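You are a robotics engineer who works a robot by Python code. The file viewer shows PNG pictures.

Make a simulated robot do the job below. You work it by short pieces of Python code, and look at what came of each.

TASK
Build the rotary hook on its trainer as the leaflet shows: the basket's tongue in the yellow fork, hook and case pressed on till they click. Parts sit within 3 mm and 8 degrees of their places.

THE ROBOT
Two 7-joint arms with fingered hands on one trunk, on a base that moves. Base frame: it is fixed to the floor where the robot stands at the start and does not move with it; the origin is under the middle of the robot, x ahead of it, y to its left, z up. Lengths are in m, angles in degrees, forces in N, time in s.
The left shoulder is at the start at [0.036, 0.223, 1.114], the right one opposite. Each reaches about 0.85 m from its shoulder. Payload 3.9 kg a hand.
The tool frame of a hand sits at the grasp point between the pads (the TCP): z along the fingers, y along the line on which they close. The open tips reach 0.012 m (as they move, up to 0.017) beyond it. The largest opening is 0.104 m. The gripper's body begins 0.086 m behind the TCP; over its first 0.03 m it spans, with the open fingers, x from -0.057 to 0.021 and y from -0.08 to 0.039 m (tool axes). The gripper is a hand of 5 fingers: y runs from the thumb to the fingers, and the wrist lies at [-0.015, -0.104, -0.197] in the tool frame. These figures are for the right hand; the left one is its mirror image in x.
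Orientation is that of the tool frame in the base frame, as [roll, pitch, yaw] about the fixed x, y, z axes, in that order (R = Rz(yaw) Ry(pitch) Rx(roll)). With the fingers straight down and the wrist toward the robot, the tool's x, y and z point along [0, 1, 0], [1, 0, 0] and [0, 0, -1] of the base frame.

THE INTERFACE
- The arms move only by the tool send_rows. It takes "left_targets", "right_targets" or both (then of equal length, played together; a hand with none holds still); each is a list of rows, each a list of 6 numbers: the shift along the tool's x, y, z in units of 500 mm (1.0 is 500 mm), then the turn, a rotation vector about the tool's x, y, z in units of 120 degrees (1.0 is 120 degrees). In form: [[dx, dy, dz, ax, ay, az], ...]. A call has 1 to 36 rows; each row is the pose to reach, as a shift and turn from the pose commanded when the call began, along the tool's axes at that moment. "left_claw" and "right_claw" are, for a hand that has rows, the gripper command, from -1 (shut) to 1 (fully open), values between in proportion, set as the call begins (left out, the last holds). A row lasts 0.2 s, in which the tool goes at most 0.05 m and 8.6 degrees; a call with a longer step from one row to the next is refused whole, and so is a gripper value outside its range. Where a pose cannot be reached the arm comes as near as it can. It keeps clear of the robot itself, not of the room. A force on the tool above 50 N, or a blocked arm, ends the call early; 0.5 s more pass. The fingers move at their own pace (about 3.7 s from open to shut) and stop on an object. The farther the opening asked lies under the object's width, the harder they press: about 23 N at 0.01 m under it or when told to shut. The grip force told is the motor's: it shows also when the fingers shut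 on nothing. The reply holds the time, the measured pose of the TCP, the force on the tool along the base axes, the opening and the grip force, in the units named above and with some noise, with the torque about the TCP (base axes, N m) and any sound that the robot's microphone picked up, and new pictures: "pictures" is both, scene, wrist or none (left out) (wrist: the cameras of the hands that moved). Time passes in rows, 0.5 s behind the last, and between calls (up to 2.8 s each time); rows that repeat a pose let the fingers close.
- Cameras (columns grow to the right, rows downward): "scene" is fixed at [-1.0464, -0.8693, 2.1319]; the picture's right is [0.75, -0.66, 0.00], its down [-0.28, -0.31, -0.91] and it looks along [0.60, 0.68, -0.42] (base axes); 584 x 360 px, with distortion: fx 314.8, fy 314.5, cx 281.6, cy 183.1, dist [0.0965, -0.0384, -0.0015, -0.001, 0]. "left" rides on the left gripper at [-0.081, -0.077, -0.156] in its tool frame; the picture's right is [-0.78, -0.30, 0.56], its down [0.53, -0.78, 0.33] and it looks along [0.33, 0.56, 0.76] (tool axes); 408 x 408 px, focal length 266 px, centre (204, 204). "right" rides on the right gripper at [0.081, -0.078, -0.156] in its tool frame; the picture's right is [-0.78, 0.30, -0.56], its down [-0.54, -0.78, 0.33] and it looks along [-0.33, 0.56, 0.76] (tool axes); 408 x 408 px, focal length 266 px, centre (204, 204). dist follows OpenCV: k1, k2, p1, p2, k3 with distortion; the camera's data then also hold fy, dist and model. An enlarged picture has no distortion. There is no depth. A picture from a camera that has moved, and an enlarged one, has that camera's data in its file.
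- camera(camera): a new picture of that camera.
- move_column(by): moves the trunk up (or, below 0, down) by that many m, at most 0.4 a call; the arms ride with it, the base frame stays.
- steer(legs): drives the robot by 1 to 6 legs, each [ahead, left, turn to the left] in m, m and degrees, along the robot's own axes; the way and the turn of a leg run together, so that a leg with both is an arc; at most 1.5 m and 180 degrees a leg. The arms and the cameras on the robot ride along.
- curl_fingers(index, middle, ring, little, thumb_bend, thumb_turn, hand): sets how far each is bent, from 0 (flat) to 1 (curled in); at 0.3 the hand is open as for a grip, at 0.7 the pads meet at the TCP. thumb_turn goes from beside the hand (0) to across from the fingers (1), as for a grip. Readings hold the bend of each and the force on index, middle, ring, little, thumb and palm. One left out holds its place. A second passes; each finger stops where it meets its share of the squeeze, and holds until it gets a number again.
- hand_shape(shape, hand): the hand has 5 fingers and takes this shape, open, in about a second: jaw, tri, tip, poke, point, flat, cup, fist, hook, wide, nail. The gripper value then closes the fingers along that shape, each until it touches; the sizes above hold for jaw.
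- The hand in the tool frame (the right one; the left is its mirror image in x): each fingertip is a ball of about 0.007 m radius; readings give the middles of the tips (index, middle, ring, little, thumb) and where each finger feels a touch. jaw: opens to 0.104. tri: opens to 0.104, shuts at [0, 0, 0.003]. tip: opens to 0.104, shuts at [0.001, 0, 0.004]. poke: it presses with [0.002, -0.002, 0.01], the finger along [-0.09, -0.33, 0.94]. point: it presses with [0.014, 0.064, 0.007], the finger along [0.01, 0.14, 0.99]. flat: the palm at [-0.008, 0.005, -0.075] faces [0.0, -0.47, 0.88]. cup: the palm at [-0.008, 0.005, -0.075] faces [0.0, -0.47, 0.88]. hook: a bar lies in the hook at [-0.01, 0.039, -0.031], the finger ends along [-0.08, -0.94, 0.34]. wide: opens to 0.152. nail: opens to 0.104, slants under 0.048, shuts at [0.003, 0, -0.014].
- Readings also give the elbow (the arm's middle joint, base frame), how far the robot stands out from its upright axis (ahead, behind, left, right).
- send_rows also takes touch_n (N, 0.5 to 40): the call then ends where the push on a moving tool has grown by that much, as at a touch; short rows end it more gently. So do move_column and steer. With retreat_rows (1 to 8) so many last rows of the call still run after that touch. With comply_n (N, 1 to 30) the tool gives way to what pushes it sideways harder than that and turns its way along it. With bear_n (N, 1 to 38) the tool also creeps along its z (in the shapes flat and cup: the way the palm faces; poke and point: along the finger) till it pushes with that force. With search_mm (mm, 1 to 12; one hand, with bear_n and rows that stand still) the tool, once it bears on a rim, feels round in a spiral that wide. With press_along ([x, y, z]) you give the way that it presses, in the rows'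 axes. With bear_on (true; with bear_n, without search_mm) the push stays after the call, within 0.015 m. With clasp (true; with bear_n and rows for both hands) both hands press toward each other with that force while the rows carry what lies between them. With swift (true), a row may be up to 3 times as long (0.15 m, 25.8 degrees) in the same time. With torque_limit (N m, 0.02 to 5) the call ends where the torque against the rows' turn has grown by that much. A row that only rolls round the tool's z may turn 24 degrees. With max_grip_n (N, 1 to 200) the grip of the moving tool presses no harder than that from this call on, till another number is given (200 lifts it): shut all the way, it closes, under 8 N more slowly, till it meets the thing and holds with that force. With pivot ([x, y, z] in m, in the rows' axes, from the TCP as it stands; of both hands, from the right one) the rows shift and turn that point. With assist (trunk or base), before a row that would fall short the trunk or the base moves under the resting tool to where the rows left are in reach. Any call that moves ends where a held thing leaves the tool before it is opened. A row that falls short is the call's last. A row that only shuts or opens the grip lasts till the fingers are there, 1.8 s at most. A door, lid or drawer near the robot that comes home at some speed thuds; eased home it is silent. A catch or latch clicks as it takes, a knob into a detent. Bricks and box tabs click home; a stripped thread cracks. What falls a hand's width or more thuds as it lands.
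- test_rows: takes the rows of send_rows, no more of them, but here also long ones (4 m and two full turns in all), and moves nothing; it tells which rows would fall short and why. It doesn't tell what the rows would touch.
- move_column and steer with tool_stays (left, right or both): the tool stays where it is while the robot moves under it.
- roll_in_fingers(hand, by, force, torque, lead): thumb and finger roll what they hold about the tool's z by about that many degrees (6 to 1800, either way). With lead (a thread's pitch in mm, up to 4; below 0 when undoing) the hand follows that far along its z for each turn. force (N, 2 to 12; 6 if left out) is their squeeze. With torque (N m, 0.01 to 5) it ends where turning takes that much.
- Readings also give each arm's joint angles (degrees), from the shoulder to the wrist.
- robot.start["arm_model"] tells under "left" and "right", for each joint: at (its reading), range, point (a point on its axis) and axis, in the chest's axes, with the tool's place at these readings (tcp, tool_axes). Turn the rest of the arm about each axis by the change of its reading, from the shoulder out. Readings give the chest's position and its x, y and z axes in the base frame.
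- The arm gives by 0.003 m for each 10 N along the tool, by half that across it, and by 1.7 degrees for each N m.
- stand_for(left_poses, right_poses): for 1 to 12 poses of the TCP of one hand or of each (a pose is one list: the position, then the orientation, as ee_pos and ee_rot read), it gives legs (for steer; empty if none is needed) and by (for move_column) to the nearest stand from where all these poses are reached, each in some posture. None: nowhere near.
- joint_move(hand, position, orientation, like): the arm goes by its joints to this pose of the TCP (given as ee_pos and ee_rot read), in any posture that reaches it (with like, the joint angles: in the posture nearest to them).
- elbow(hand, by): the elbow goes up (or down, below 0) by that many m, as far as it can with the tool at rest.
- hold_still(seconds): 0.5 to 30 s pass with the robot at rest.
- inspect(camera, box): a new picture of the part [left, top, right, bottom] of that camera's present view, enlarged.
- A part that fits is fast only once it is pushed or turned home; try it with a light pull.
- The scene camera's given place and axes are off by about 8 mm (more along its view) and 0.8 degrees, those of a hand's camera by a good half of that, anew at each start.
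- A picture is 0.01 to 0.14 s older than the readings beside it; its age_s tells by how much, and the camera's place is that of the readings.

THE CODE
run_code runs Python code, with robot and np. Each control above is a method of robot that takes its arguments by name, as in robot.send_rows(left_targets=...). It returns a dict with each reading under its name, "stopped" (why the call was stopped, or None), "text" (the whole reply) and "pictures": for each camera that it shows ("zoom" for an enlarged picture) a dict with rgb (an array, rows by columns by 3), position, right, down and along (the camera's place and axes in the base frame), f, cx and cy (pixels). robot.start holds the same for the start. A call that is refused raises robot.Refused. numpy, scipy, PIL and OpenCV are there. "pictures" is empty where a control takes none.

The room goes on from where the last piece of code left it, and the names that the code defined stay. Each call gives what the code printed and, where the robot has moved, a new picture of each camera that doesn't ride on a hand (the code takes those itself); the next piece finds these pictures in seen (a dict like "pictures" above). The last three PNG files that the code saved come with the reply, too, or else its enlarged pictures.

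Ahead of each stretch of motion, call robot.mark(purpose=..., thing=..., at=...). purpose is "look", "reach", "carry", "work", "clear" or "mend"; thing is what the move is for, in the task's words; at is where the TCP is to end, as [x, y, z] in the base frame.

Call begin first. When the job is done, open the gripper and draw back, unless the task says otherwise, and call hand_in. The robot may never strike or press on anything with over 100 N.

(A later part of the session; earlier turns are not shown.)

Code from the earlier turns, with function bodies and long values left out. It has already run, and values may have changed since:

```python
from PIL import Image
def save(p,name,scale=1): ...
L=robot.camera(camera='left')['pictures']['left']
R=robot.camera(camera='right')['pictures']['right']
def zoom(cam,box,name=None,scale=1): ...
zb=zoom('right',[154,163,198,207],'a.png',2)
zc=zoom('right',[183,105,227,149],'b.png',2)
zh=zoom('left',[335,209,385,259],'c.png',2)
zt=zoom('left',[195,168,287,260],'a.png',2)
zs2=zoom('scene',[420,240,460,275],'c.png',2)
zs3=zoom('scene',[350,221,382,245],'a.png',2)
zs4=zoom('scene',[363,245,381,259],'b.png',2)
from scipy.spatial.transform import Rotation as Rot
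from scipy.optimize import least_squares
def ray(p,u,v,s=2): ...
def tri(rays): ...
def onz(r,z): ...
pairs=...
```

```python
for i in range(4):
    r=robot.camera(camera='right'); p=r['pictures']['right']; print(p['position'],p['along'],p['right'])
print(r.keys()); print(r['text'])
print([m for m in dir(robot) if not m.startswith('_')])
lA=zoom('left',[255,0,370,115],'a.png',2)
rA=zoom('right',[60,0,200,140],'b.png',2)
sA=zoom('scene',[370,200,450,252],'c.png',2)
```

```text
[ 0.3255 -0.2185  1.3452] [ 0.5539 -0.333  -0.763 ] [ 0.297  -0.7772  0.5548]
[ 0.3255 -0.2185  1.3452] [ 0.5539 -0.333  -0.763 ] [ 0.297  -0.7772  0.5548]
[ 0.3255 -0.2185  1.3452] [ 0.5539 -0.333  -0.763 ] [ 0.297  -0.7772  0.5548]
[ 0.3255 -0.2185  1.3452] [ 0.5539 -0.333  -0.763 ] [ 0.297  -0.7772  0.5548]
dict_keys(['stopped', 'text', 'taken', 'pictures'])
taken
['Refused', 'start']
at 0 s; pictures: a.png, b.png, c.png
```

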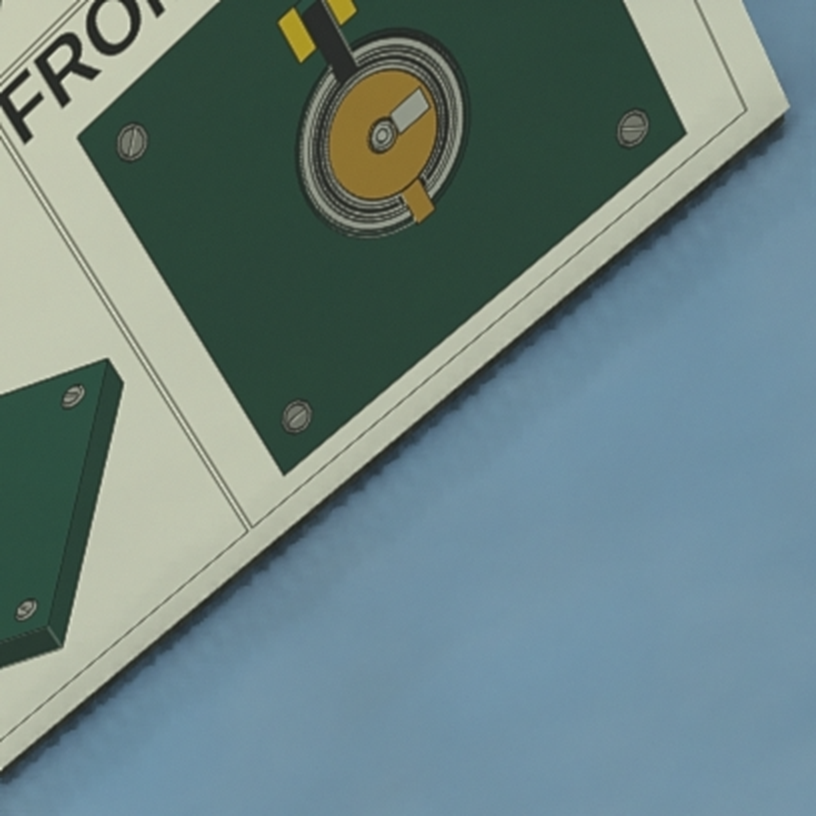

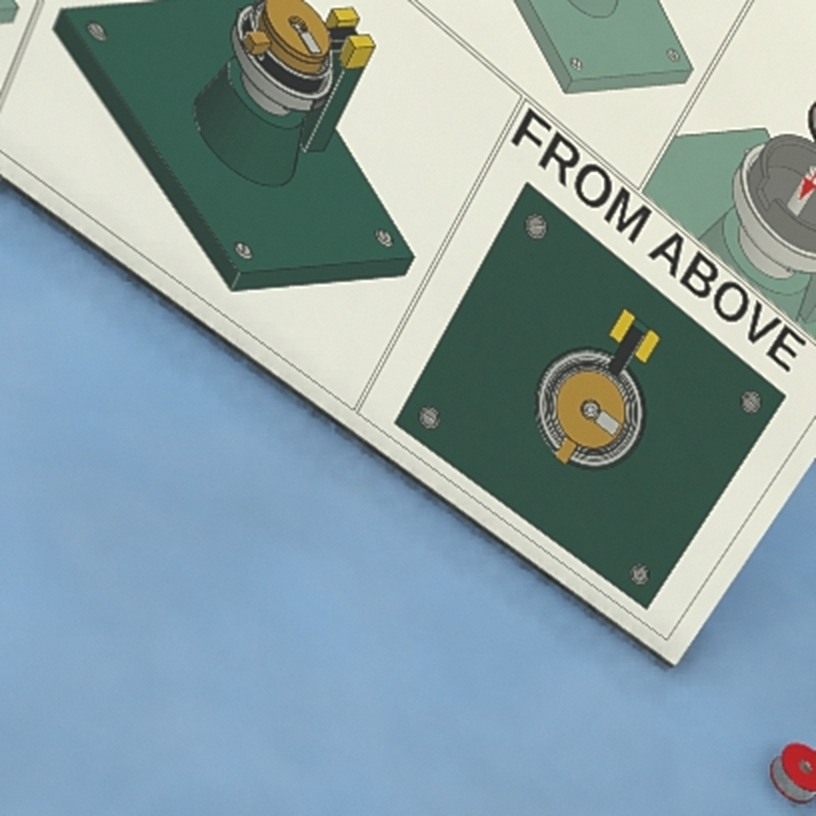

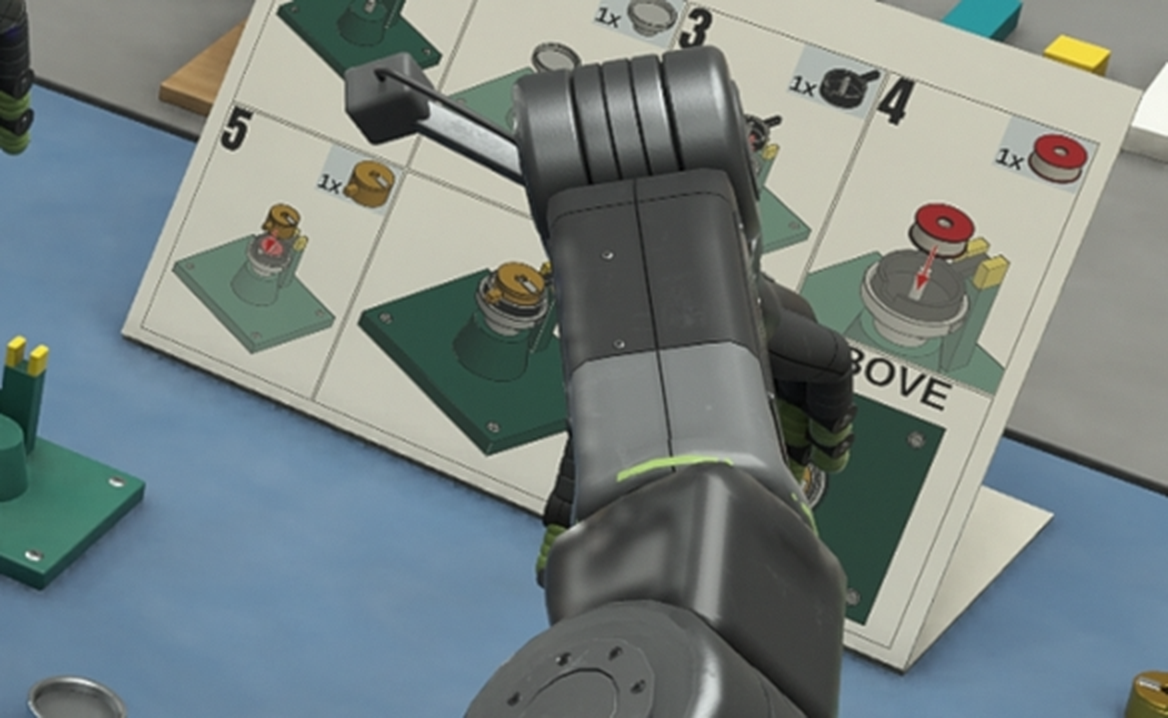

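```python
OBS=[]  # (cam, pic, u, v, name, sigma_px(2x))
def meta(p): return {k:(np.array(v,float) if k in('position','right','down','along') else v) for k,v in p.items() if k!='rgb'}
def add(cam,p,d,s=2,sig=1.5):
    m=meta(p)
    for n,(u,v) in d.items(): OBS.append((cam,m,u/s,v/s,n,sig/s))
add('left',zt,{'scr_fl':(92,398),'scr_fr':(461,91),'scr_nl':(255,709),'scr_nr':(679,388),'shaft':(270,331)})
add('scene',zs3,{'scr_fl':(444,236),'scr_fr':(854,407),'scr_nl':(260,385),'scr_nr':(675,565),'shaft':(577,256),'leaf_bl':(906,77)},sig=2)
add('left',zh,{'hook':(408,410)},sig=3); add('scene',zs4,{'hook':(594,329)},sig=3)
add('right',zc,{'bob':(280,491),'case':(578,297)},sig=2); add('scene',zs2,{'bob':(686,288),'case':(864,219),'pin':(467,526),'fa_br':(391,80),'leaf_br':(447,158)},sig=2)
add('right',zb,{'pin':(483,349)})
add('left',lA,{'fa_tl':(132,142),'fa_bl':(297,416),'fa_br':(633,127),'fa_c':(382,134),'leaf_br':(746,110),'p6_r':(73,396),'p6_b':(25,609)})
add('right',rA,{'fa_tl':(536,226),'fa_bl':(429,417),'fa_br':(640,574),'fa_tr':(751,402),'fa_c':(591,409),'leaf_br':(668,640),'p6_r':(384,238),'p6_b':(243,250),'p6_l':(97,31)})
add('scene',sA,{'fa_tr':(916,439),'p6_b':(493,427),'p6_l':(385,318),'leaf_bl':(141,328)})
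def Rcam(p):
    M=np.stack([p['right'],p['down'],p['along']],1); U,_,V=np.linalg.svd(M); return U@V
CAL={c:np.zeros(6) for c in('left','right','scene')}
def campose(cam,p,cal=None):
    c=(cal or CAL)[cam]; R=Rcam(p)
    return np.array(p['position'])+R@c[:3], R@Rot.from_rotvec(c[3:]).as_matrix()
def proj(cam,p,X,cal=None):
    o,R=campose(cam,p,cal); q=(np.atleast_2d(X)-o)@R
    return np.stack([p['cx']+p['f']*q[:,0]/q[:,2],p['cy']+p['f']*q[:,1]/q[:,2]],1)
def cray(cam,p,u,v,s=2):
    o,R=campose(cam,p); d=R@np.array([(u/s-p['cx'])/p['f'],(v/s-p['cy'])/p['f'],1]); return o,d/np.linalg.norm(d)
PTS={}
EXTRA=[]
def BA(verbose=True):
    names=sorted({o[4] for o in OBS}); 
    names=[n for n in names if len({tuple(o[1]['position']) for o in OBS if o[4]==n})>=2]
    for n in names:
        if n not in PTS: PTS[n]=tri([cray(o[0],o[1],o[2],o[3],1) for o in OBS if o[4]==n])[0]
    ob=[o for o in OBS if o[4] in names]
    def unpack(x):
        return {'left':x[:6],'right':x[6:12],'scene':x[12:18]},{n:x[18+3*i:21+3*i] for i,n in enumerate(names)}
    def res(x):
        cal,P=unpack(x); r=[]
        for c,p,u,v,n,sg in ob:
            sg2=np.hypot(sg,p['f']*(0.0003 if c!='scene' else 0.0001))
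            r+=list((proj(c,p,P[n],cal)[0]-[u,v])/sg2)
        for c,k in(('left',.55),('right',.55),('scene',1)):
            r+=list(cal[c][:3]/(0.006*k))+list(cal[c][3:]/np.radians(0.6*k))
        zs=[P[n][2] for n in('scr_fl','scr_fr','scr_nl','scr_nr')]
        r+=list((np.array(zs)-np.mean(zs))/0.0001)
        r.append((P['leaf_bl'][2]-P['leaf_br'][2])/0.0002 if 'leaf_bl' in P else 0)
        for f in EXTRA: r+=list(f(cal,P))
        return np.array(r)
    x0=np.concatenate([CAL['left'],CAL['right'],CAL['scene']]+[PTS[n] for n in names])
    s=least_squares(res,x0,x_scale=0.001,loss='soft_l1',f_scale=2)
    cal,P=unpack(s.x); CAL.update(cal); PTS.update(P)
    sd=np.sqrt(np.diag(np.linalg.inv(s.jac.T@s.jac))); sc,sp=unpack(sd)
    if verbose:
        for c in cal: print(c,cal[c][:3]*1000,np.degrees(cal[c][3:]),'sd',sc[c][:3]*1000,np.degrees(sc[c][3:]))
        for n in names: print(n,P[n],sp[n]*1000)
        rr=res(s.x)[:2*len(ob)].reshape(-1,2); print('rms',np.sqrt((rr**2).mean()))
        for o,e in zip(ob,rr):
            if np.abs(e).max()>2.5: print('out',o[0],o[4],o[1]['position'],e)
lB=zoom('left',[150,90,230,170],'a.png',2)
BA()
```

```text
left [2.0134 1.089  1.8199] [0.056  0.3813 0.0783] sd [3.0737 2.7234 2.8533] [0.2297 0.3112 0.238 ]
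right [ 0.1493 -1.4    -2.7806] [ 0.3497 -0.0739  0.3991] sd [2.6858 2.9798 2.8791] [0.303 0.24  0.222]
scene [ 4.6343 -0.3229 -1.4681] [-0.2184  0.6478 -0.4606] sd [5.6569 5.5308 5.9732] [0.1664 0.1666 0.23  ]
bob [ 0.8619 -0.334   0.8692] [4.3876 3.6205 4.0377]
case [ 0.9263 -0.3598  0.8783] [4.6793 3.742  4.1198]
fa_bl [ 0.87   -0.1272  0.8844] [4.5708 3.6183 4.1404]
fa_br [ 0.8768 -0.2288  0.8838] [4.322  3.6016 3.9668]
fa_c [ 0.8941 -0.1767  0.92  ] [4.6511 3.591  4.1062]
fa_tl [ 0.9118 -0.1249  0.9554] [4.6236 3.5797 4.004 ]
fa_tr [ 0.9176 -0.2261  0.9554] [5.0131 3.5905 4.2348]
hook [ 0.5191 -0.0287  0.8822] [3.2536 3.2873 3.8086]
leaf_br [ 0.8704 -0.2536  0.8699] [4.3361 3.6153 3.9953]
p6_b [ 0.8713 -0.0418  0.8906] [4.4084 3.6836 3.9951]
p6_l [0.8829 0.0304 0.9168] [10.7088  5.9873  7.9929]
p6_r [ 0.8908 -0.0817  0.922 ] [4.5667 3.6209 4.0462]
pin [ 0.6824 -0.3451  0.879 ] [3.7073 3.3351 3.8273]
scr_fl [0.6968 0.1793 0.8716] [4.005  3.9168 4.1529]
scr_fr [0.7094 0.0723 0.8716] [3.9479 3.6148 4.1507]
scr_nl [0.61   0.1699 0.8716] [3.6452 3.7811 4.1521]
scr_nr [0.6221 0.0625 0.8716] [3.5838 3.4897 4.1497]
shaft [0.6598 0.1209 0.9107] [3.8457 3.6431 4.3616]
rms 0.17836522794878312
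at 0 s; pictures: a.png
```

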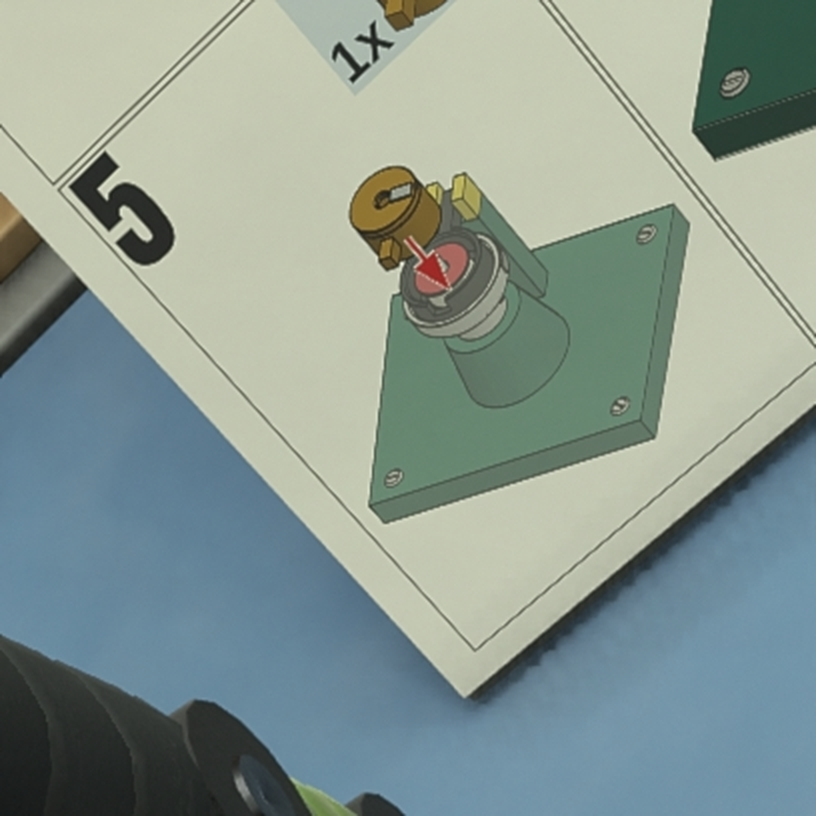

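```python
import cv2
add('left',lB,{'leaf_bl':(475,651),'p6_l':(734,82)})
BA(False)
def Rrpy(rpy): return Rot.from_euler('xyz',rpy,degrees=True).as_matrix()
st=robot.start
# nominal mounts
MOUNT={}
for h,p in(('left',L),('right',R)):
    Rt=Rrpy(st[h+'_ee_rot']); print(h,Rt.T@(p['position']-np.array(st[h+'_ee_pos'])),'\n',(Rt.T@Rcam(p)).T)
sg={'left':-1,'right':1}
for h in sg:
    s=sg[h]
    M={'right':np.array([-0.7767,0.2961*s,-0.556*s]),'down':np.array([-0.5339*s,-0.7779,0.3315]),'along':np.array([-0.3343*s,0.5544,0.7622])}
    MOUNT[h]=(np.array([0.081*s,-0.0775,-0.156]),Rcam(M))
def toolpose(h,p):
    Rt=Rcam(p)@MOUNT[h][1].T
    return np.array(p['position'])-Rt@MOUNT[h][0],Rt
print(toolpose('left',L),toolpose('right',R))
def canvas(p,s=2): return np.ascontiguousarray(np.array(Image.fromarray(p['rgb'].astype(np.uint8)).resize((p['rgb'].shape[1]*s,p['rgb'].shape[0]*s),Image.BICUBIC)))
def poly(im,uv,s=2,col=(255,0,255),closed=True):
    cv2.polylines(im,[np.round((uv*s-0.5)*16).astype(np.int32)],closed,col,1,cv2.LINE_AA,4)
def circ(c,r,n=(0,0,1),k=90):
    n=np.array(n,float);n/=np.linalg.norm(n);a=np.cross(n,[0.3,1,0.01]);a/=np.linalg.norm(a);b=np.cross(n,a);t=np.linspace(0,2*np.pi,k,endpoint=False)
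    return np.array(c)+r*(np.outer(np.cos(t),a)+np.outer(np.sin(t),b))
def zoomat(cam,X,half,name=None):
    p=robot.camera(camera=cam)['pictures'][cam]
    if cam=='scene':
        o,Rc=campose(cam,p);q=(np.array(X)-o)@Rc
        uv=cv2.projectPoints(q.reshape(1,3),np.zeros(3),np.zeros(3),np.array([[314.8,0,281.6],[0,314.5,183.1],[0,0,1]]),np.array([0.0965,-0.0384,-0.0015,-0.001,0]))[0].ravel()
        u,v=uv; return zoom(cam,[u-half*1.6,v-half,u+half*1.6,v+half],name,2)
    u,v=proj(cam,p,X)[0]; u=round(np.clip(u,half,408-half));v=round(np.clip(v,half,408-half))
    return zoom(cam,[u-half,v-half,u+half,v+half],name,2)
ims=[];FT={}
for h,p in(('left',L),('right',R)):
    t,Rt=toolpose(h,p); tips=np.array(st[h+'_fingertips'])@Rt.T+t; row=[]
    for i in(0,4):
        z=zoomat(h,tips[i] if i else tips[:2].mean(0),40); FT[h,i]=z; im=canvas(z)
        for c in tips: poly(im,proj(h,z,circ(c,0.007,c-campose(h,z)[0])))
        row.append(im)
    Image.fromarray(np.hstack(row)).save(h+'.png')
```

```text
left [-0.0829 -0.0773 -0.1559] 
 [[-0.7761 -0.2951  0.5572]
 [ 0.5338 -0.7779  0.3315]
 [ 0.3356  0.5548  0.7613]]
right [ 0.0822 -0.0796 -0.1561] 
 [[-0.7767  0.2974 -0.5553]
 [-0.5353 -0.7763  0.333 ]
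 [-0.3321  0.5558  0.7621]]
(array([0.4928, 0.0767, 1.1359]), array([[-0.0006,  1.    ,  0.0009],
       [ 1.    ,  0.0006,  0.0013],
       [ 0.0013,  0.0009, -1.    ]])) (array([ 0.4029, -0.2993,  1.189 ]), array([[-0.0006,  1.    , -0.0008],
       [ 1.    ,  0.0006,  0.0013],
       [ 0.0013, -0.0008, -1.    ]]))
at 0 s; pictures: left.png, right.png
```

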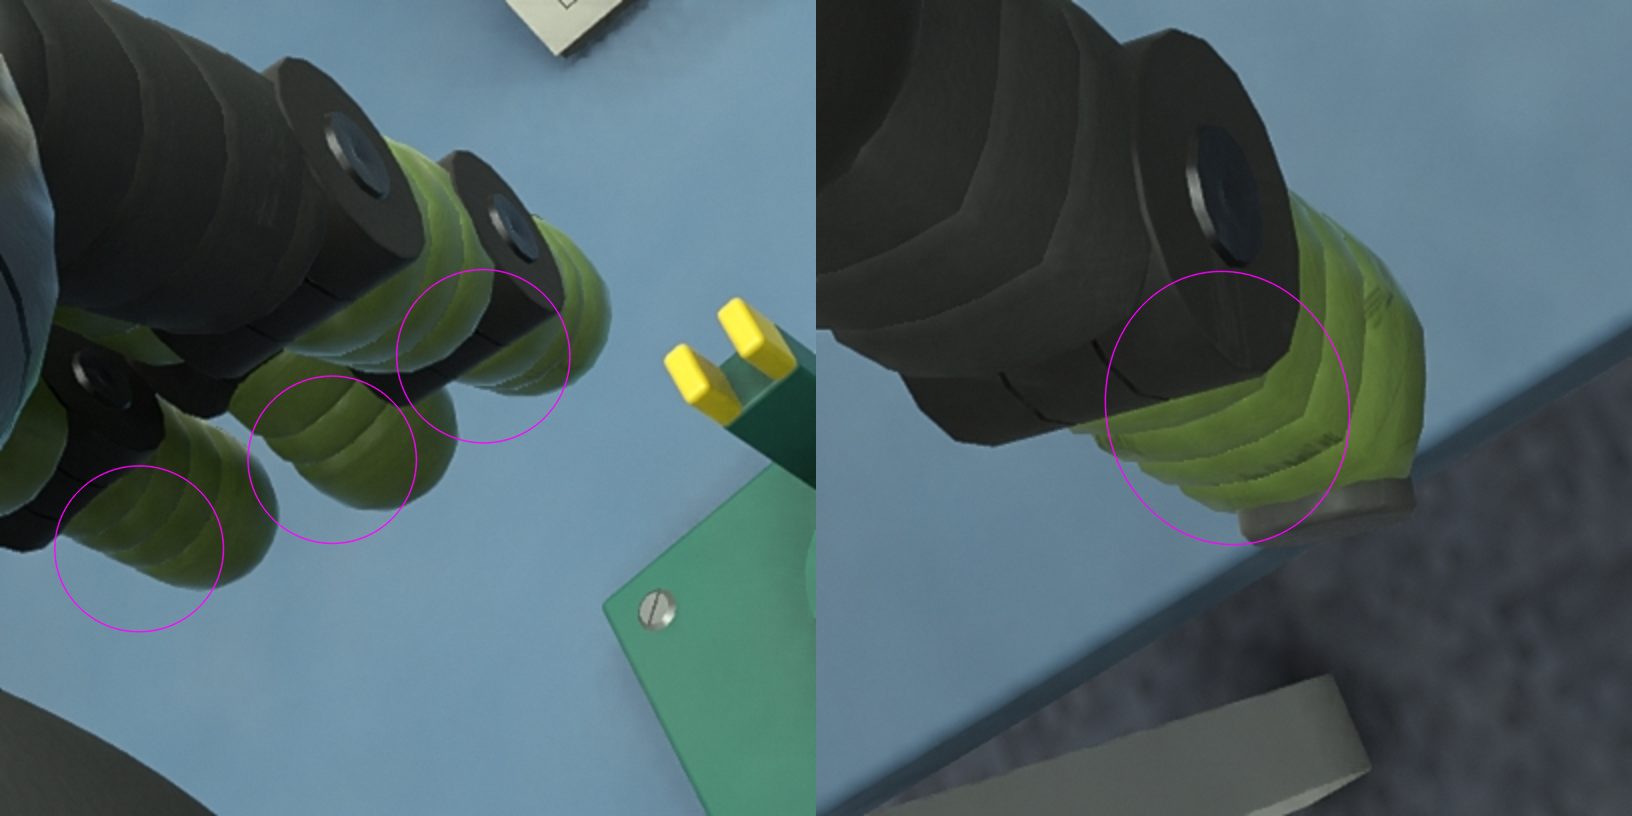

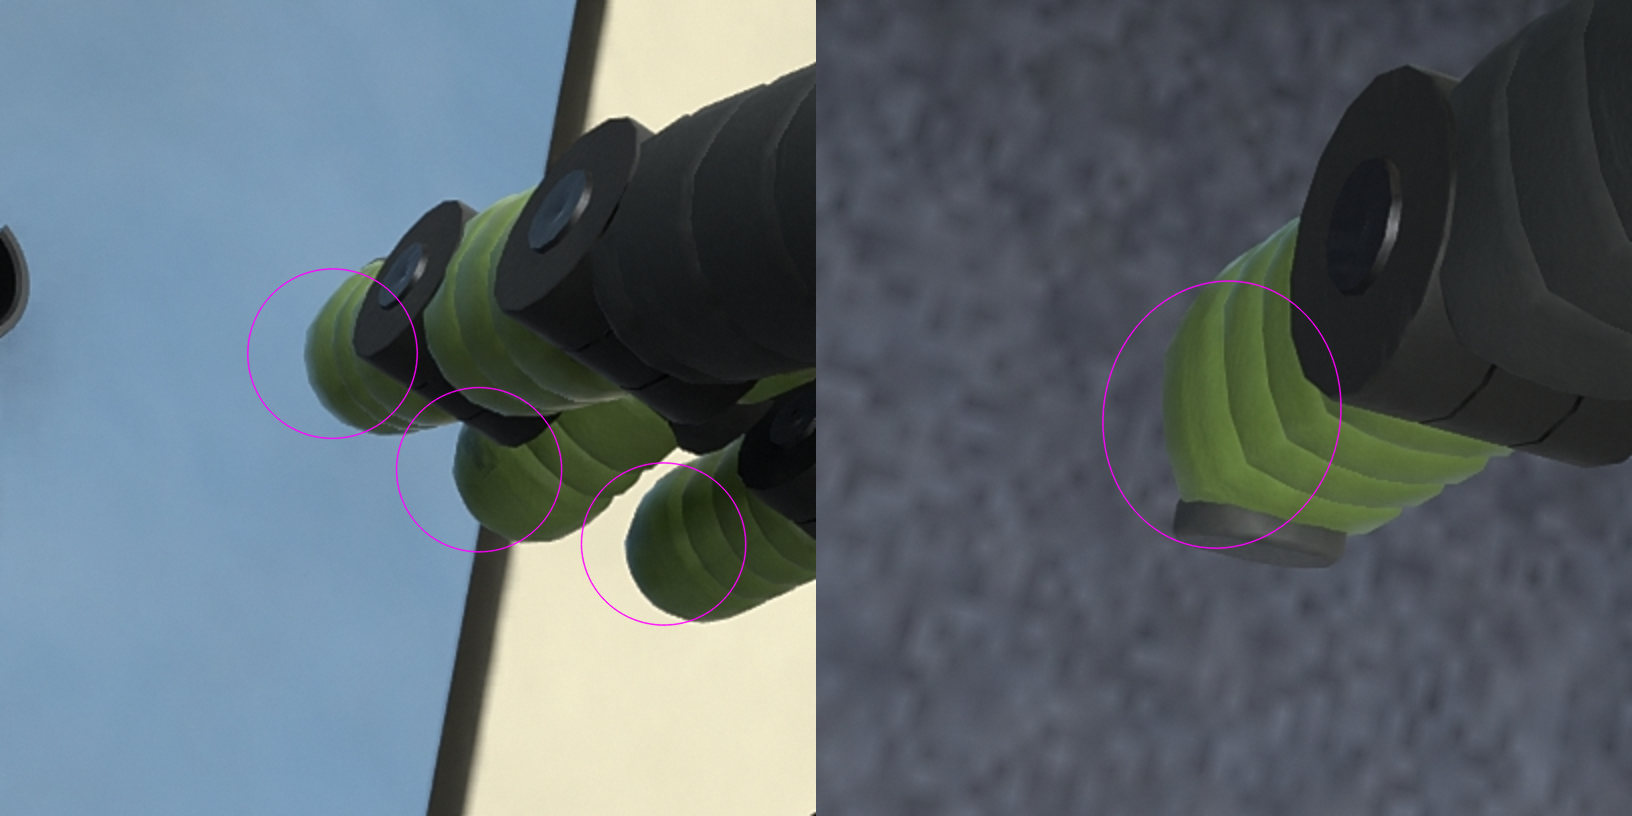

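```python
TOBS=[]
def addtool(h,p,Xt,u,v,sig=0.0008):
    t,Rt=toolpose(h,p); TOBS.append((h,meta(p),t+Rt@np.array(Xt),u/2,v/2,sig))
tipsR=np.array([[0.0063,0.0578,0.003],[-0.0109,0.0587,0.0043],[-0.0281,0.0595,-0.0004]])
for X,uv in zip(tipsR,[(389,351),(536,461),(708,541)]): addtool('right',FT['right',0],X,*uv)
for X,uv in zip(tipsR*[-1,1,1],[(527,311),(375,427),(196,508)]): addtool('left',FT['left',0],X,*uv)
addtool('right',FT['right',4],[-0.0003,-0.0592,0.0022],466,415,0.0015);addtool('left',FT['left',4],[0.0003,-0.0592,0.0022],489,392,0.0015)
def ex_tool(cal,P):
    r=[]
    for h,p,X,u,v,s in TOBS: r+=list((proj(h,p,X,cal)[0]-[u,v])/p['f']*np.linalg.norm(X-p['position'])/s)
    return r
EXTRA.append(ex_tool)
BA()
```

```text
left [-2.0926  3.9087  3.9591] [-0.043   0.3728  0.2127] sd [1.0978 0.9108 1.7497] [0.2065 0.259  0.1817]
right [-3.192  0.037 -2.221] [ 0.618  -0.2798  0.4656] sd [0.9729 1.1062 1.7321] [0.2389 0.1974 0.1663]
scene [ 4.3347 -0.0556 -2.1253] [-0.1616  0.5314 -0.3717] sd [5.2653 5.3696 5.9258] [0.1304 0.1401 0.1871]
bob [ 0.8616 -0.3285  0.8668] [2.8964 1.4767 2.8488]
case [ 0.9264 -0.3542  0.8757] [3.2043 1.6175 2.917 ]
fa_bl [ 0.87   -0.1216  0.8824] [3.2081 1.3951 2.9804]
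fa_br [ 0.8765 -0.2232  0.8817] [2.8361 1.4177 2.7264]
fa_c [ 0.8942 -0.1712  0.9177] [3.3219 1.4017 2.9084]
fa_tl [ 0.912  -0.1194  0.9533] [3.2957 1.3821 2.7327]
fa_tr [ 0.9168 -0.2208  0.9538] [3.8583 1.441  3.0496]
hook [ 0.5189 -0.0227  0.8802] [1.5183 1.1655 2.6766]
leaf_bl [0.8483 0.1543 0.8677] [3.239  2.1385 2.7602]
leaf_br [ 0.8701 -0.248   0.8677] [2.8664 1.458  2.7551]
p6_b [ 0.871  -0.036   0.8889] [2.9449 1.4428 2.7368]
p6_l [0.8827 0.0364 0.9155] [3.0622 1.5115 2.6904]
p6_r [ 0.8908 -0.0761  0.9201] [3.2215 1.3903 2.8122]
pin [ 0.6814 -0.3399  0.8771] [2.0506 1.2897 2.6505]
scr_fl [0.6973 0.186  0.8696] [2.123  1.7632 2.8212]
scr_fr [0.7096 0.0786 0.8696] [2.0934 1.3905 2.8195]
scr_nl [0.6103 0.1767 0.8696] [1.7795 1.6664 2.8207]
scr_nr [0.6222 0.0688 0.8696] [1.7512 1.2959 2.8192]
shaft [0.6603 0.1274 0.9087] [2.0342 1.5011 3.0913]
rms 0.2131423978414511
at 0 s; pictures: none, as the robot has not moved
```

```python
def fitstack(cam,p,circles,x0,fix):
    # circles: list of (zname,rname,points); x0 dict; fix names
    names=[k for k in x0 if k not in fix]
    def res(x):
        q=dict(x0);q.update(zip(names,x));r=[]
        for zn,rn,pts in circles:
            for u,v in pts:
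                X=onz(cray(cam,p,u,v),q[zn]); d=X[:2]-[q['x'],q['y']]
                if rn is None: r+=list(d*2)
                else: r.append(np.hypot(*d)-q[rn])
        return np.array(r)*1000
    s=least_squares(res,[x0[k] for k in names],x_scale=0.001);q=dict(x0);q.update(zip(names,s.x))
    print({k:round(float(v),4) for k,v in q.items()},'rms',np.sqrt((s.fun**2).mean()).round(3));return q
ZT=0.857
qb=fitstack('right',zb,[('zt','ro',[(322,330),(345,265),(420,231),(470,238),(577,345),(591,410),(570,478),(490,510),(430,498),(350,425)]),('zb','ro',[(269,380),(280,335),(290,455),(430,555),(480,545)]),('zf','ri',[(345,298),(390,290),(450,310),(521,400),(528,440),(521,480)]),('zi','ri',[(340,330),(365,275),(420,256),(568,410),(550,468),(490,494)]),('zp',None,[(483,349)])],dict(x=.68,y=-.34,zt=.873,zb=ZT,zf=.86,zi=.872,zp=.88,ro=.019,ri=.016),['zb'])
for uv in[(299,566),(331,590),(374,455),(406,484),(497,253),(549,297)]:
    X=onz(cray('right',zb,*uv),qb['zt']);d=X[:2]-[qb['x'],qb['y']];print(uv,d*1000,np.hypot(*d)*1000,np.degrees(np.arctan2(d[1],d[0])))
qo=fitstack('right',zc,[('zt','ro',[(205,460),(220,427),(252,416),(300,433),(340,476),(355,522),(340,558),(305,569),(250,548),(215,500)]),('zb','ro',[(168,505),(180,542),(215,585),(265,609),(295,603)])],dict(x=.86,y=-.33,zt=.868,zb=ZT,ro=.012),['zb'])
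qc=fitstack('right',zc,[('zt','ro',[(496,250),(510,220),(585,224),(635,272),(660,335),(645,377),(607,390),(550,362),(510,310)]),('zb','ro',[(427,335),(440,375),(480,425),(535,456),(565,448)])],dict(x=.92,y=-.35,zt=.876,zb=ZT,ro=.015),['zb'])
qh=fitstack('left',zh,[('zt','ro',[(405,149),(600,215),(718,420),(640,590),(420,671),(270,638),(103,400),(192,217)]),('zt','rc',[(405,174),(686,420),(420,645),(129,400)])],dict(x=.52,y=-.02,zt=.8802,ro=.024,rc=.02),['zt'])
fitstack('scene',zs4,[('zt','ro',[(478,312),(510,272),(575,260),(670,291),(711,348),(685,386),(620,399),(520,368)]),('zr','ro',[(490,372),(540,409),(610,424),(670,413),(700,390)]),('zb','rb',[(520,410),(545,444),(590,457),(625,450),(642,432)])],dict(x=.52,y=-.02,zt=.8802,zr=.872,zb=.857,ro=.024,rb=.012),['zt'])
qt=fitstack('left',zt,[('zs',None,[(270,331)]),('zc','rc',[(222,368),(245,300),(315,267),(360,285),(378,330),(355,398),(285,436),(240,418)]),('zb','rb',[(466,375),(440,455),(355,503),(300,485),(440,308)]),('zc','rs',[(318,350),(298,373),(311,366)])],dict(x=.66,y=.127,zs=.9087,zc=.9,zb=.868,rc=.02,rb=.025,rs=.005),['zs'])
add('left',zt,{'fork_l':(118,190),'fork_r':(165,150)},sig=2);add('scene',zs3,{'fork_l':(638,107),'fork_r':(686,127)},sig=2);BA(False)
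print(PTS['fork_l'],PTS['fork_r'])
```

```text
{'x': 0.6815, 'y': -0.34, 'zt': 0.8708, 'zb': 0.857, 'zf': 0.8591, 'zi': 0.8697, 'zp': 0.877, 'ro': 0.0187, 'ri': 0.0161} rms 0.171
(299, 566) [-37.15    7.308] 37.86200714973908 168.87109238242022
(331, 590) [-37.493    2.5789] 37.581595106235476 176.06521131136478
(374, 455) [-17.7512   4.977 ] 18.43575880190647 164.33768936655258
(406, 484) [-18.6693  -0.1177] 18.669696712800704 -179.63889691989775
(497, 253) [18.4012  2.0397] 18.51387249810581 6.325164411153167
(549, 297) [17.3785 -6.3873] 18.515117779127248 -20.18055909519518
{'x': 0.8612, 'y': -0.3287, 'zt': 0.867, 'zb': 0.857, 'ro': 0.0126} rms 0.157
{'x': 0.927, 'y': -0.3547, 'zt': 0.8749, 'zb': 0.857, 'ro': 0.0153} rms 0.263
{'x': 0.5196, 'y': -0.0223, 'zt': 0.8802, 'ro': 0.0223, 'rc': 0.0202} rms 0.088
{'x': 0.5189, 'y': -0.0227, 'zt': 0.8802, 'zr': 0.8739, 'zb': 0.8576, 'ro': 0.0226, 'rb': 0.012} rms 0.285
{'x': 0.6603, 'y': 0.1274, 'zs': 0.9087, 'zc': 0.8971, 'zb': 0.8683, 'rc': 0.0181, 'rb': 0.0239, 'rs': 0.0049} rms 0.175
[0.6937 0.137  0.9313] [0.6953 0.1246 0.931 ]
at 0 s; pictures: none, as the robot has not moved
```

```python
for uv,z in[((568,202),0.8695),((509,253),0.8755),((558,281),0.8755)]:
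    X=onz(cray('right',zc,*uv),z);d=X[:2]-[qc['x'],qc['y']];print(uv,np.hypot(*d)*1000,np.degrees(np.arctan2(d[1],d[0])))
def pose(p,th): return [float(v) for v in p]+[180.0,0.0,float((90+th+180)%360-180)]
T=[0.660,0.127,0.935];B=[0.6815,-0.34,0.87];BO=[0.861,-0.329,0.868];C=[0.927,-0.355,0.875];H=[0.5196,-0.0223,0.88]
def sf(**k):
    try:
        r=robot.stand_for(**k);print(r['text'])
    except Exception as e: print('ERR',e)
sf(left_poses=[pose(H,-70),pose(T,-70)])
sf(right_poses=[pose(H,70),pose(T,70)])
sf(right_poses=[pose(B,-70),pose(T,124)])
sf(right_poses=[pose(B,-70),pose(T,124),pose(BO,20),pose(C,-40),pose(T,140)])
sf(right_poses=[pose(B,-70),pose(T,124),pose(BO,20),pose(C,-40),pose(T,140)],left_poses=[pose(H,-70),pose(T,-70)])
sf(right_poses=[pose(B,110),pose(T,-56),pose(BO,20),pose(C,130),pose(T,-50)])
z=zoom('scene',[200,180,500,360],'a.png',2)
z=zoom('scene',[410,180,520,310],'b.png',2)
```

```text
(568, 202) 24.34518942307788 15.08887236784893
(509, 253) 13.23990393916849 101.87955796418834
(558, 281) 4.291684918395255 96.8184363238286
legs: [[0.075, 0.0, 0.0]]
by: -0.1
legs: [[0.15, 0.075, 0.0]]
by: 0.0
legs: [[0.225, 0.075, 0.0]]
by: 0.0
legs: [[0.3, 0.075, 0.0]]
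by: -0.1
legs: [[0.3, 0.075, 0.0]]
by: -0.1
legs: [[0.375, -0.075, 0.0], [0.0, 0.0, 30.0]]
by: 0.0
at 0 s; pictures: scene, a.png, b.png
```

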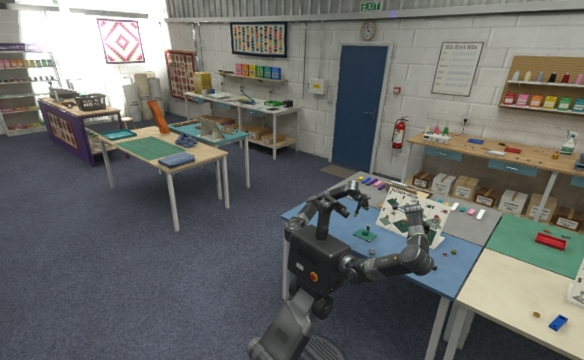

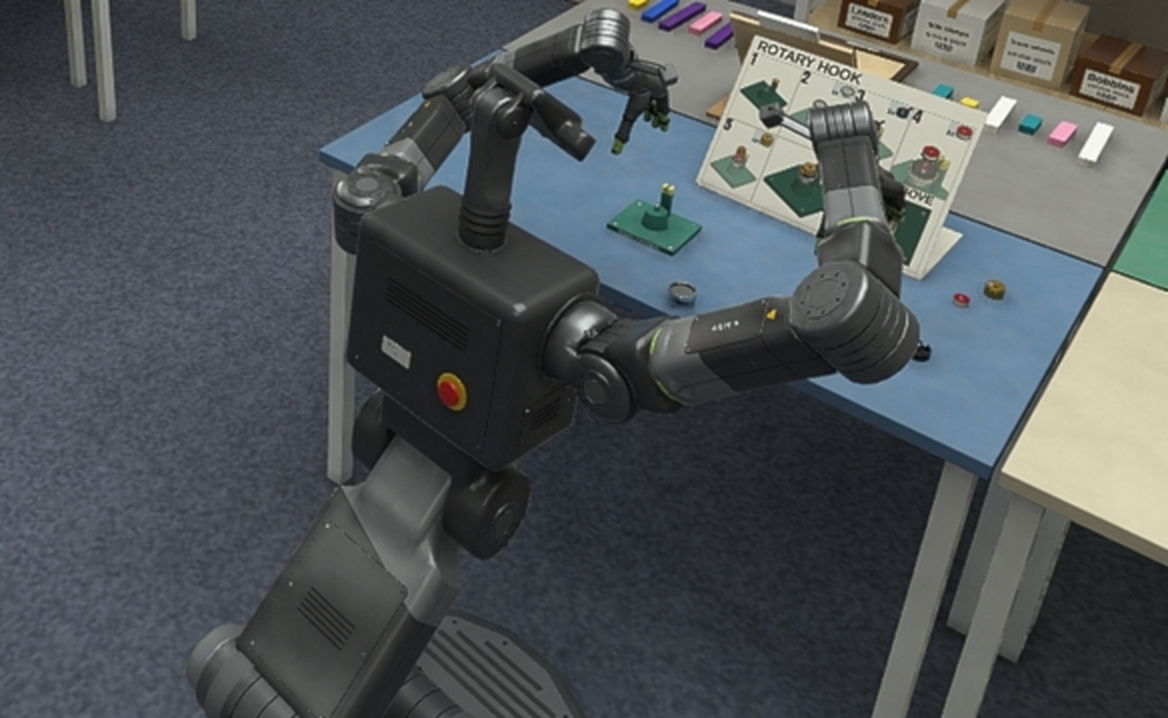

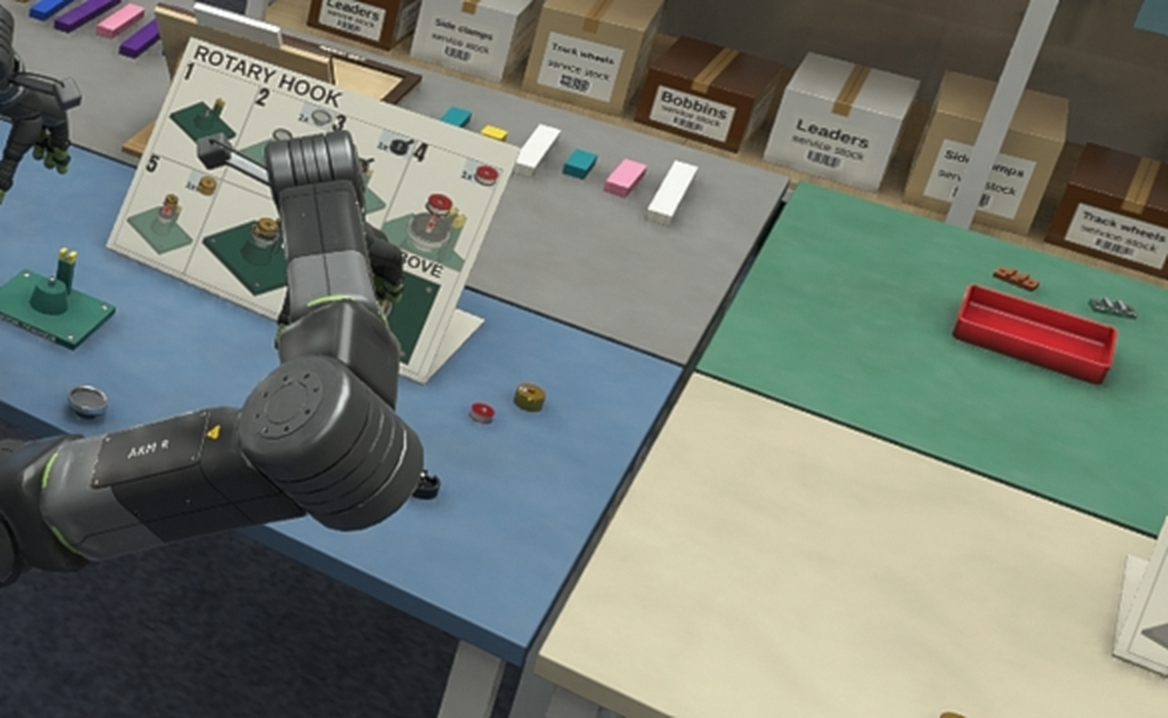

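```python
AM=robot.start['arm_model']
def rod(a,t):
    K=np.array([[0,-a[2],a[1]],[a[2],0,-a[0]],[-a[1],a[0],0]]);return np.eye(3)+np.sin(t)*K+(1-np.cos(t))*K@K
AMn={h:dict(at=np.array(m['at']),rng=np.array(m['range']),pt=np.array(m['point']),ax=np.array(m['axis'])/np.linalg.norm(m['axis'],axis=1)[:,None],tcp=np.array(m['tcp']),R=np.array(m['tool_axes']).T) for h,m in AM.items()}
def fk(h,q,chest):
    m=AMn[h];Rm=chest[1].copy();t=chest[0].copy();P=[];A=[]
    for i in range(7):
        P.append(Rm@m['pt'][i]+t);A.append(Rm@m['ax'][i])
        Ri=rod(m['ax'][i],np.radians(q[i]-m['at'][i]));t=t+Rm@(m['pt'][i]-Ri@m['pt'][i]);Rm=Rm@Ri
    return Rm@m['tcp']+t,Rm@m['R'],np.array(P),np.array(A)
def Rth(th): return Rrpy([180,0,90+th])
def ik(h,p,Rt,q0,chest,it=60,center=0.3):
    m=AMn[h];q=np.array(q0,float);mid=m['rng'].mean(1);hw=(m['rng'][:,1]-m['rng'][:,0])/2
    for k in range(it):
        x,Rx,P,A=fk(h,q,chest);e=np.r_[p-x,0.3*Rot.from_matrix(Rt@Rx.T).as_rotvec()]
        J=np.vstack([np.cross(A,x-P).T,0.3*A.T]);Jp=J.T@np.linalg.inv(J@J.T+1e-4*np.eye(6))
        g=-np.sign(q-mid)*np.exp(-(hw-np.abs(q-mid))/15)
        dq=Jp@e+((np.eye(7)-Jp@J)@g*center if k<it-8 else 0)
        dq*=min(1,0.4/(np.abs(dq).max()+1e-9));q=np.clip(q+np.degrees(dq),m['rng'][:,0],m['rng'][:,1])
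    return q,np.linalg.norm(e),(hw-np.abs(q-mid)).min(),P
CH0=(np.array(st['chest position']),np.array(st['chest axes']).T)
def chest_at(dx,dy,dz=0,yaw=0):
    Rz=Rrpy([0,0,yaw]);return (Rz@CH0[0]+[dx,dy,dz],Rz@CH0[1])
def sweep(h,p,ch,ths,q0):
    q=q0
    for th in ths:
        q,e,mg,P=ik(h,np.array(p),Rth(th),q,ch);print('  ',th,np.round(q).astype(int),'err',round(e,3),'mg',round(mg),'elb',P[3].round(2))
ch=chest_at(0.28,0.0)
for nm,p,ths in(('B',B,[0,-30,-60,-80,-100]),('B',B,[0,40,80,110,130]),('C',C,[0,-20,-40,-60]),('C',C,[0,40,60,80,110]),('T',T,[40,80,100,120,140,160]),('T',T,[40,0,-30,-50,-70])):
    print(nm);sweep('right',p,ch,ths,st['right_joint angles'])
```

```text
B
   0 [ -18  101    8  131 -127   49 -117] err 0.0 mg 13 elb [ 0.36 -0.54  1.17]
   -30 [ -34  117   20  134 -132   65  -72] err 0.0 mg 10 elb [ 0.43 -0.51  1.22]
   -60 [ -43  129   29  130 -116   79  -44] err 0.0 mg 14 elb [ 0.49 -0.47  1.24]
   -80 [ -47  135   33  123 -103   85  -30] err 0.0 mg 12 elb [ 0.52 -0.45  1.24]
   -100 [-50 138  35 115 -90  88 -18] err 0.0 mg 9 elb [ 0.53 -0.43  1.24]
B
   0 [ -18  101    8  131 -127   49 -117] err 0.0 mg 13 elb [ 0.36 -0.54  1.17]
   40 [ -28   93   23  118  -84   43 -172] err 0.12 mg 0 elb [ 0.35 -0.55  1.12]
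   80 [ -66  105   76   93  -47   68 -172] err 0.423 mg 0 elb [ 0.42 -0.53  1.14]
   110 [ -66  112   92   84  -40   90 -172] err 0.531 mg 0 elb [ 0.45 -0.52  1.16]
   130 [ -66  114  100   84  -39   99 -172] err 0.584 mg 0 elb [ 0.46 -0.51  1.17]
C
   0 [ -61  139   36   73  -79   28 -149] err 0.0 mg 5 elb [ 0.56 -0.43  1.2 ]
   -20 [ -61  142   37   76  -98   39 -113] err 0.0 mg 5 elb [ 0.56 -0.41  1.21]
   -40 [ -63  146   41   74 -102   53  -92] err 0.0 mg 1 elb [ 0.58 -0.4   1.2 ]
   -60 [ -66  147   46   67 -101   68  -79] err 0.037 mg 0 elb [ 0.59 -0.39  1.19]
C
   0 [ -61  139   36   73  -79   28 -149] err 0.0 mg 5 elb [ 0.56 -0.43  1.2 ]
   40 [ -66  129   89   54  -56   63 -172] err 0.378 mg 0 elb [ 0.53 -0.46  1.18]
   60 [ -66  145  104   14  -55   93 -172] err 0.536 mg 0 elb [ 0.58 -0.38  1.21]
   80 [ -66  143  114   16  -59  107 -172] err 0.571 mg 0 elb [ 0.55 -0.43  1.2 ]
   110 [ -66  145  122   10  -58  115 -172] err 0.67 mg 0 elb [ 0.55 -0.43  1.21]
T
   40 [ -66  147   80  120 -118   65 -100] err 0.211 mg 0 elb [ 0.59 -0.38  1.2 ]
   80 [ -66  147   77  109  -89   40 -163] err 0.171 mg 0 elb [ 0.59 -0.38  1.2 ]
   100 [ -66  147   88  103  -69   47 -172] err 0.264 mg 0 elb [ 0.59 -0.38  1.2 ]
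   120 [ -66  147  103   99  -60   59 -172] err 0.38 mg 0 elb [ 0.58 -0.38  1.21]
   140 [ -66  147  113   97  -54   69 -172] err 0.475 mg 0 elb [ 0.58 -0.39  1.21]
   160 [ -66  147  121   97  -49   77 -172] err 0.558 mg 0 elb [ 0.58 -0.39  1.21]
T
   40 [ -66  147   80  120 -118   65 -100] err 0.211 mg 0 elb [ 0.59 -0.38  1.2 ]
   0 [ -66  147   81  121 -112   94  -55] err 0.305 mg 0 elb [ 0.59 -0.38  1.2 ]
   -30 [-66 147  81 116 -97 105 -25] err 0.363 mg 0 elb [ 0.59 -0.38  1.2 ]
   -50 [-66 147  81 110 -86 108  -8] err 0.385 mg 0 elb [ 0.59 -0.38  1.2 ]
   -70 [-66 147  81 103 -75 109   6] err 0.395 mg 0 elb [ 0.59 -0.38  1.2 ]
at 0 s; pictures: none, as the robot has not moved
```

```python
import time
def ik(h,p,Rt,q0,chest,it=60,center=0.3):
    m=AMn[h];q=np.array(q0,float);mid=m['rng'].mean(1);hw=(m['rng'][:,1]-m['rng'][:,0])/2
    for k in range(it):
        x,Rx,P,A=fk(h,q,chest);e=np.r_[p-x,0.3*Rot.from_matrix(Rt@Rx.T).as_rotvec()]
        J=np.vstack([np.cross(A,x-P).T,0.3*A.T]);free=np.ones(7)
        g=-np.sign(q-mid)*np.exp(-(hw-np.abs(q-mid))/15)
        for rep in range(3):
            Jf=J*free;Jp=Jf.T@np.linalg.inv(Jf@Jf.T+1e-4*np.eye(6))
            dq=Jp@e+((np.eye(7)-Jp@Jf)@(g*free)*center if k<it-6 else 0)
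            bad=(hw-np.abs(q-mid)<1e-6)&(dq*np.sign(q-mid)>0)
            if not bad.any():break
            free[bad]=0
        dq*=min(1,0.4/(np.abs(dq).max()+1e-9));q=np.clip(q+np.degrees(dq),m['rng'][:,0],m['rng'][:,1])
    return q,np.linalg.norm(e),(hw-np.abs(q-mid)).min(),P
rng=np.random.default_rng(0)
def allik(h,p,th,ch,n=14):
    out=[]
    for i in range(n):
        q,e,mg,P=ik(h,np.array(p),Rth(th),rng.uniform(*AMn[h]['rng'].T),ch,it=50,center=0.6)
        if e<0.001 and not any(np.abs(q-o[0]).max()<45 for o in out): out.append((q,mg,P[3]))
    return sorted(out,key=lambda o:-o[1])
t0=time.time();ch=chest_at(0.28,0.03)
for nm,p,ths in(('B',B,[-90,-60,0,100]),('C',C,[-45,0,70]),('T',T,[-60,0,60,100,135])):
    for th in ths:
        print(nm,th)
        for q,mg,el in allik('right',p,th,ch): print('    ',np.round(q).astype(int),round(mg),el.round(2))
print(time.time()-t0)
```

```text
B -90
     [-47 132  31 119  81 -86 152] 15 [ 0.51 -0.43  1.24]
     [ 115   59 -123  119 -109  103  -32] 12 [ 0.49 -0.46  1.16]
     [  37  -17   21  119  113  109 -147] 6 [ 0.5  -0.11  0.85]
B -60
     [ 101   72 -106  128   52  -98  118] 16 [ 0.44 -0.5   1.12]
     [-40 124  26 128  61 -78 131] 16 [ 0.46 -0.46  1.23]
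     [ 103   71 -109  128 -128   97  -62] 16 [ 0.44 -0.5   1.12]
     [  31  -12   22  129  -45 -108    9] 7 [ 0.47 -0.13  0.83]
B 0
     [ 84  92 -89 128  57 -54  48] 16 [ 0.33 -0.52  1.11]
     [-11  80  12 128  57 -63  41] 16 [ 0.32 -0.52  1.06]
     [   2  100  -12  128 -123   45 -125] 16 [ 0.34 -0.52  1.16]
     [129 -11 133 128 123  59  52] 12 [ 0.59 -0.14  1.28]
     [  20   17   27  128 -154  113  170] 2 [ 0.42 -0.3   0.82]
     [ 59 -23  64 128 153 112 105] 0 [ 0.57 -0.08  0.94]
B 100
     [ 87  75 -88  91 -55  82  91] 33 [ 0.42 -0.5   1.1 ]
     [ 83  75 -83  91 124 -83 -88] 32 [ 0.42 -0.5   1.09]
     [-42 119  19  91 -26  65  72] 24 [ 0.45 -0.47  1.21]
     [119  -1 129  91  66  92   6] 18 [ 0.62 -0.2   1.23]
C -45
     [ 94  44 -96  71  55 -74  79] 41 [ 0.56 -0.41  1.11]
     [ 57   6  10  71 -23 -90  26] 25 [ 0.58 -0.23  0.93]
     [ 108  -19  121   71 -111  -32    0] 4 [ 0.63 -0.1   1.17]
     [-63 145  40  71  80 -54  88] 2 [ 0.58 -0.37  1.2 ]
     [ -63  145   39   71 -100   54  -92] 2 [ 0.58 -0.37  1.2 ]
C 0
     [ 65  45 -42  70  53 -68  13] 47 [ 0.53 -0.42  1.01]
     [  96   53  -99   70 -101   47 -156] 16 [ 0.53 -0.44  1.11]
     [-60 138  34  70 110 -27  21] 6 [ 0.55 -0.4   1.2 ]
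     [ -62  136   37   70  -74   28 -158] 4 [ 0.55 -0.41  1.2 ]
     [  55   23    1   70 -158   85  172] 0 [ 0.56 -0.32  0.93]
C 70
T -60
     [ 122  -18 -110   86  -76   99  -25] 5 [ 0.59 -0.07  1.25]
     [ 124  -19 -111   86  106  -98  154] 4 [ 0.59 -0.07  1.25]
T 0
     [ 117   -1 -103  112   71  -84  115] 22 [ 0.62 -0.17  1.23]
     [ 118   -1 -104  112 -108   83  -64] 22 [ 0.62 -0.17  1.24]
T 60
     [ 98  18 -89 114  69 -61  42] 30 [ 0.63 -0.27  1.13]
     [ 103   18  -94  114 -109   56 -136] 30 [ 0.63 -0.27  1.16]
T 100
     [ 92  17 -83 100 100 -61 -20] 40 [ 0.63 -0.27  1.1 ]
     [ 120   12 -116  100  -45   35  142] 30 [ 0.61 -0.25  1.24]
T 135
     [ 98   9 -90  83 -54  73 114] 32 [ 0.64 -0.22  1.13]
     [ 92   8 -83  83 119 -78 -62] 31 [ 0.64 -0.22  1.1 ]
2.400930643081665
at 0 s; pictures: none, as the robot has not moved
```

```python
fa=zoom('right',[146,54,178,86])
# rectify the from-above picture with the four screws
def rect(cam,p,c,ex,ey,half,n=816):
    g=np.linspace(-half,half,n);X=np.array(c)+g[None,:,None]*np.array(ex)-g[:,None,None]*np.array(ey)
    uv=proj(cam,p,X.reshape(-1,3)).reshape(n,n,2).astype(np.float32)-0.5
    return cv2.remap(p['rgb'].astype(np.uint8),uv[...,0],uv[...,1],cv2.INTER_CUBIC)
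ex=PTS['fa_br']-PTS['fa_bl'];ex/=np.linalg.norm(ex);ey=PTS['fa_tl']-PTS['fa_bl'];ey/=np.linalg.norm(ey)
Image.fromarray(np.hstack([rect('right',fa,PTS['fa_c'],ex,ey,0.032),rect('left',zh,[qh['x'],qh['y'],.8802],[0,-1,0],[1,0,0],0.032)])).save('a.png')
p4=zoom('right',[183,18,217,52],'b.png',2)
p2=zoom('scene',[408,195,421,205],'c.png',2)
```

```text
at 0 s; pictures: a.png, b.png, c.png
```

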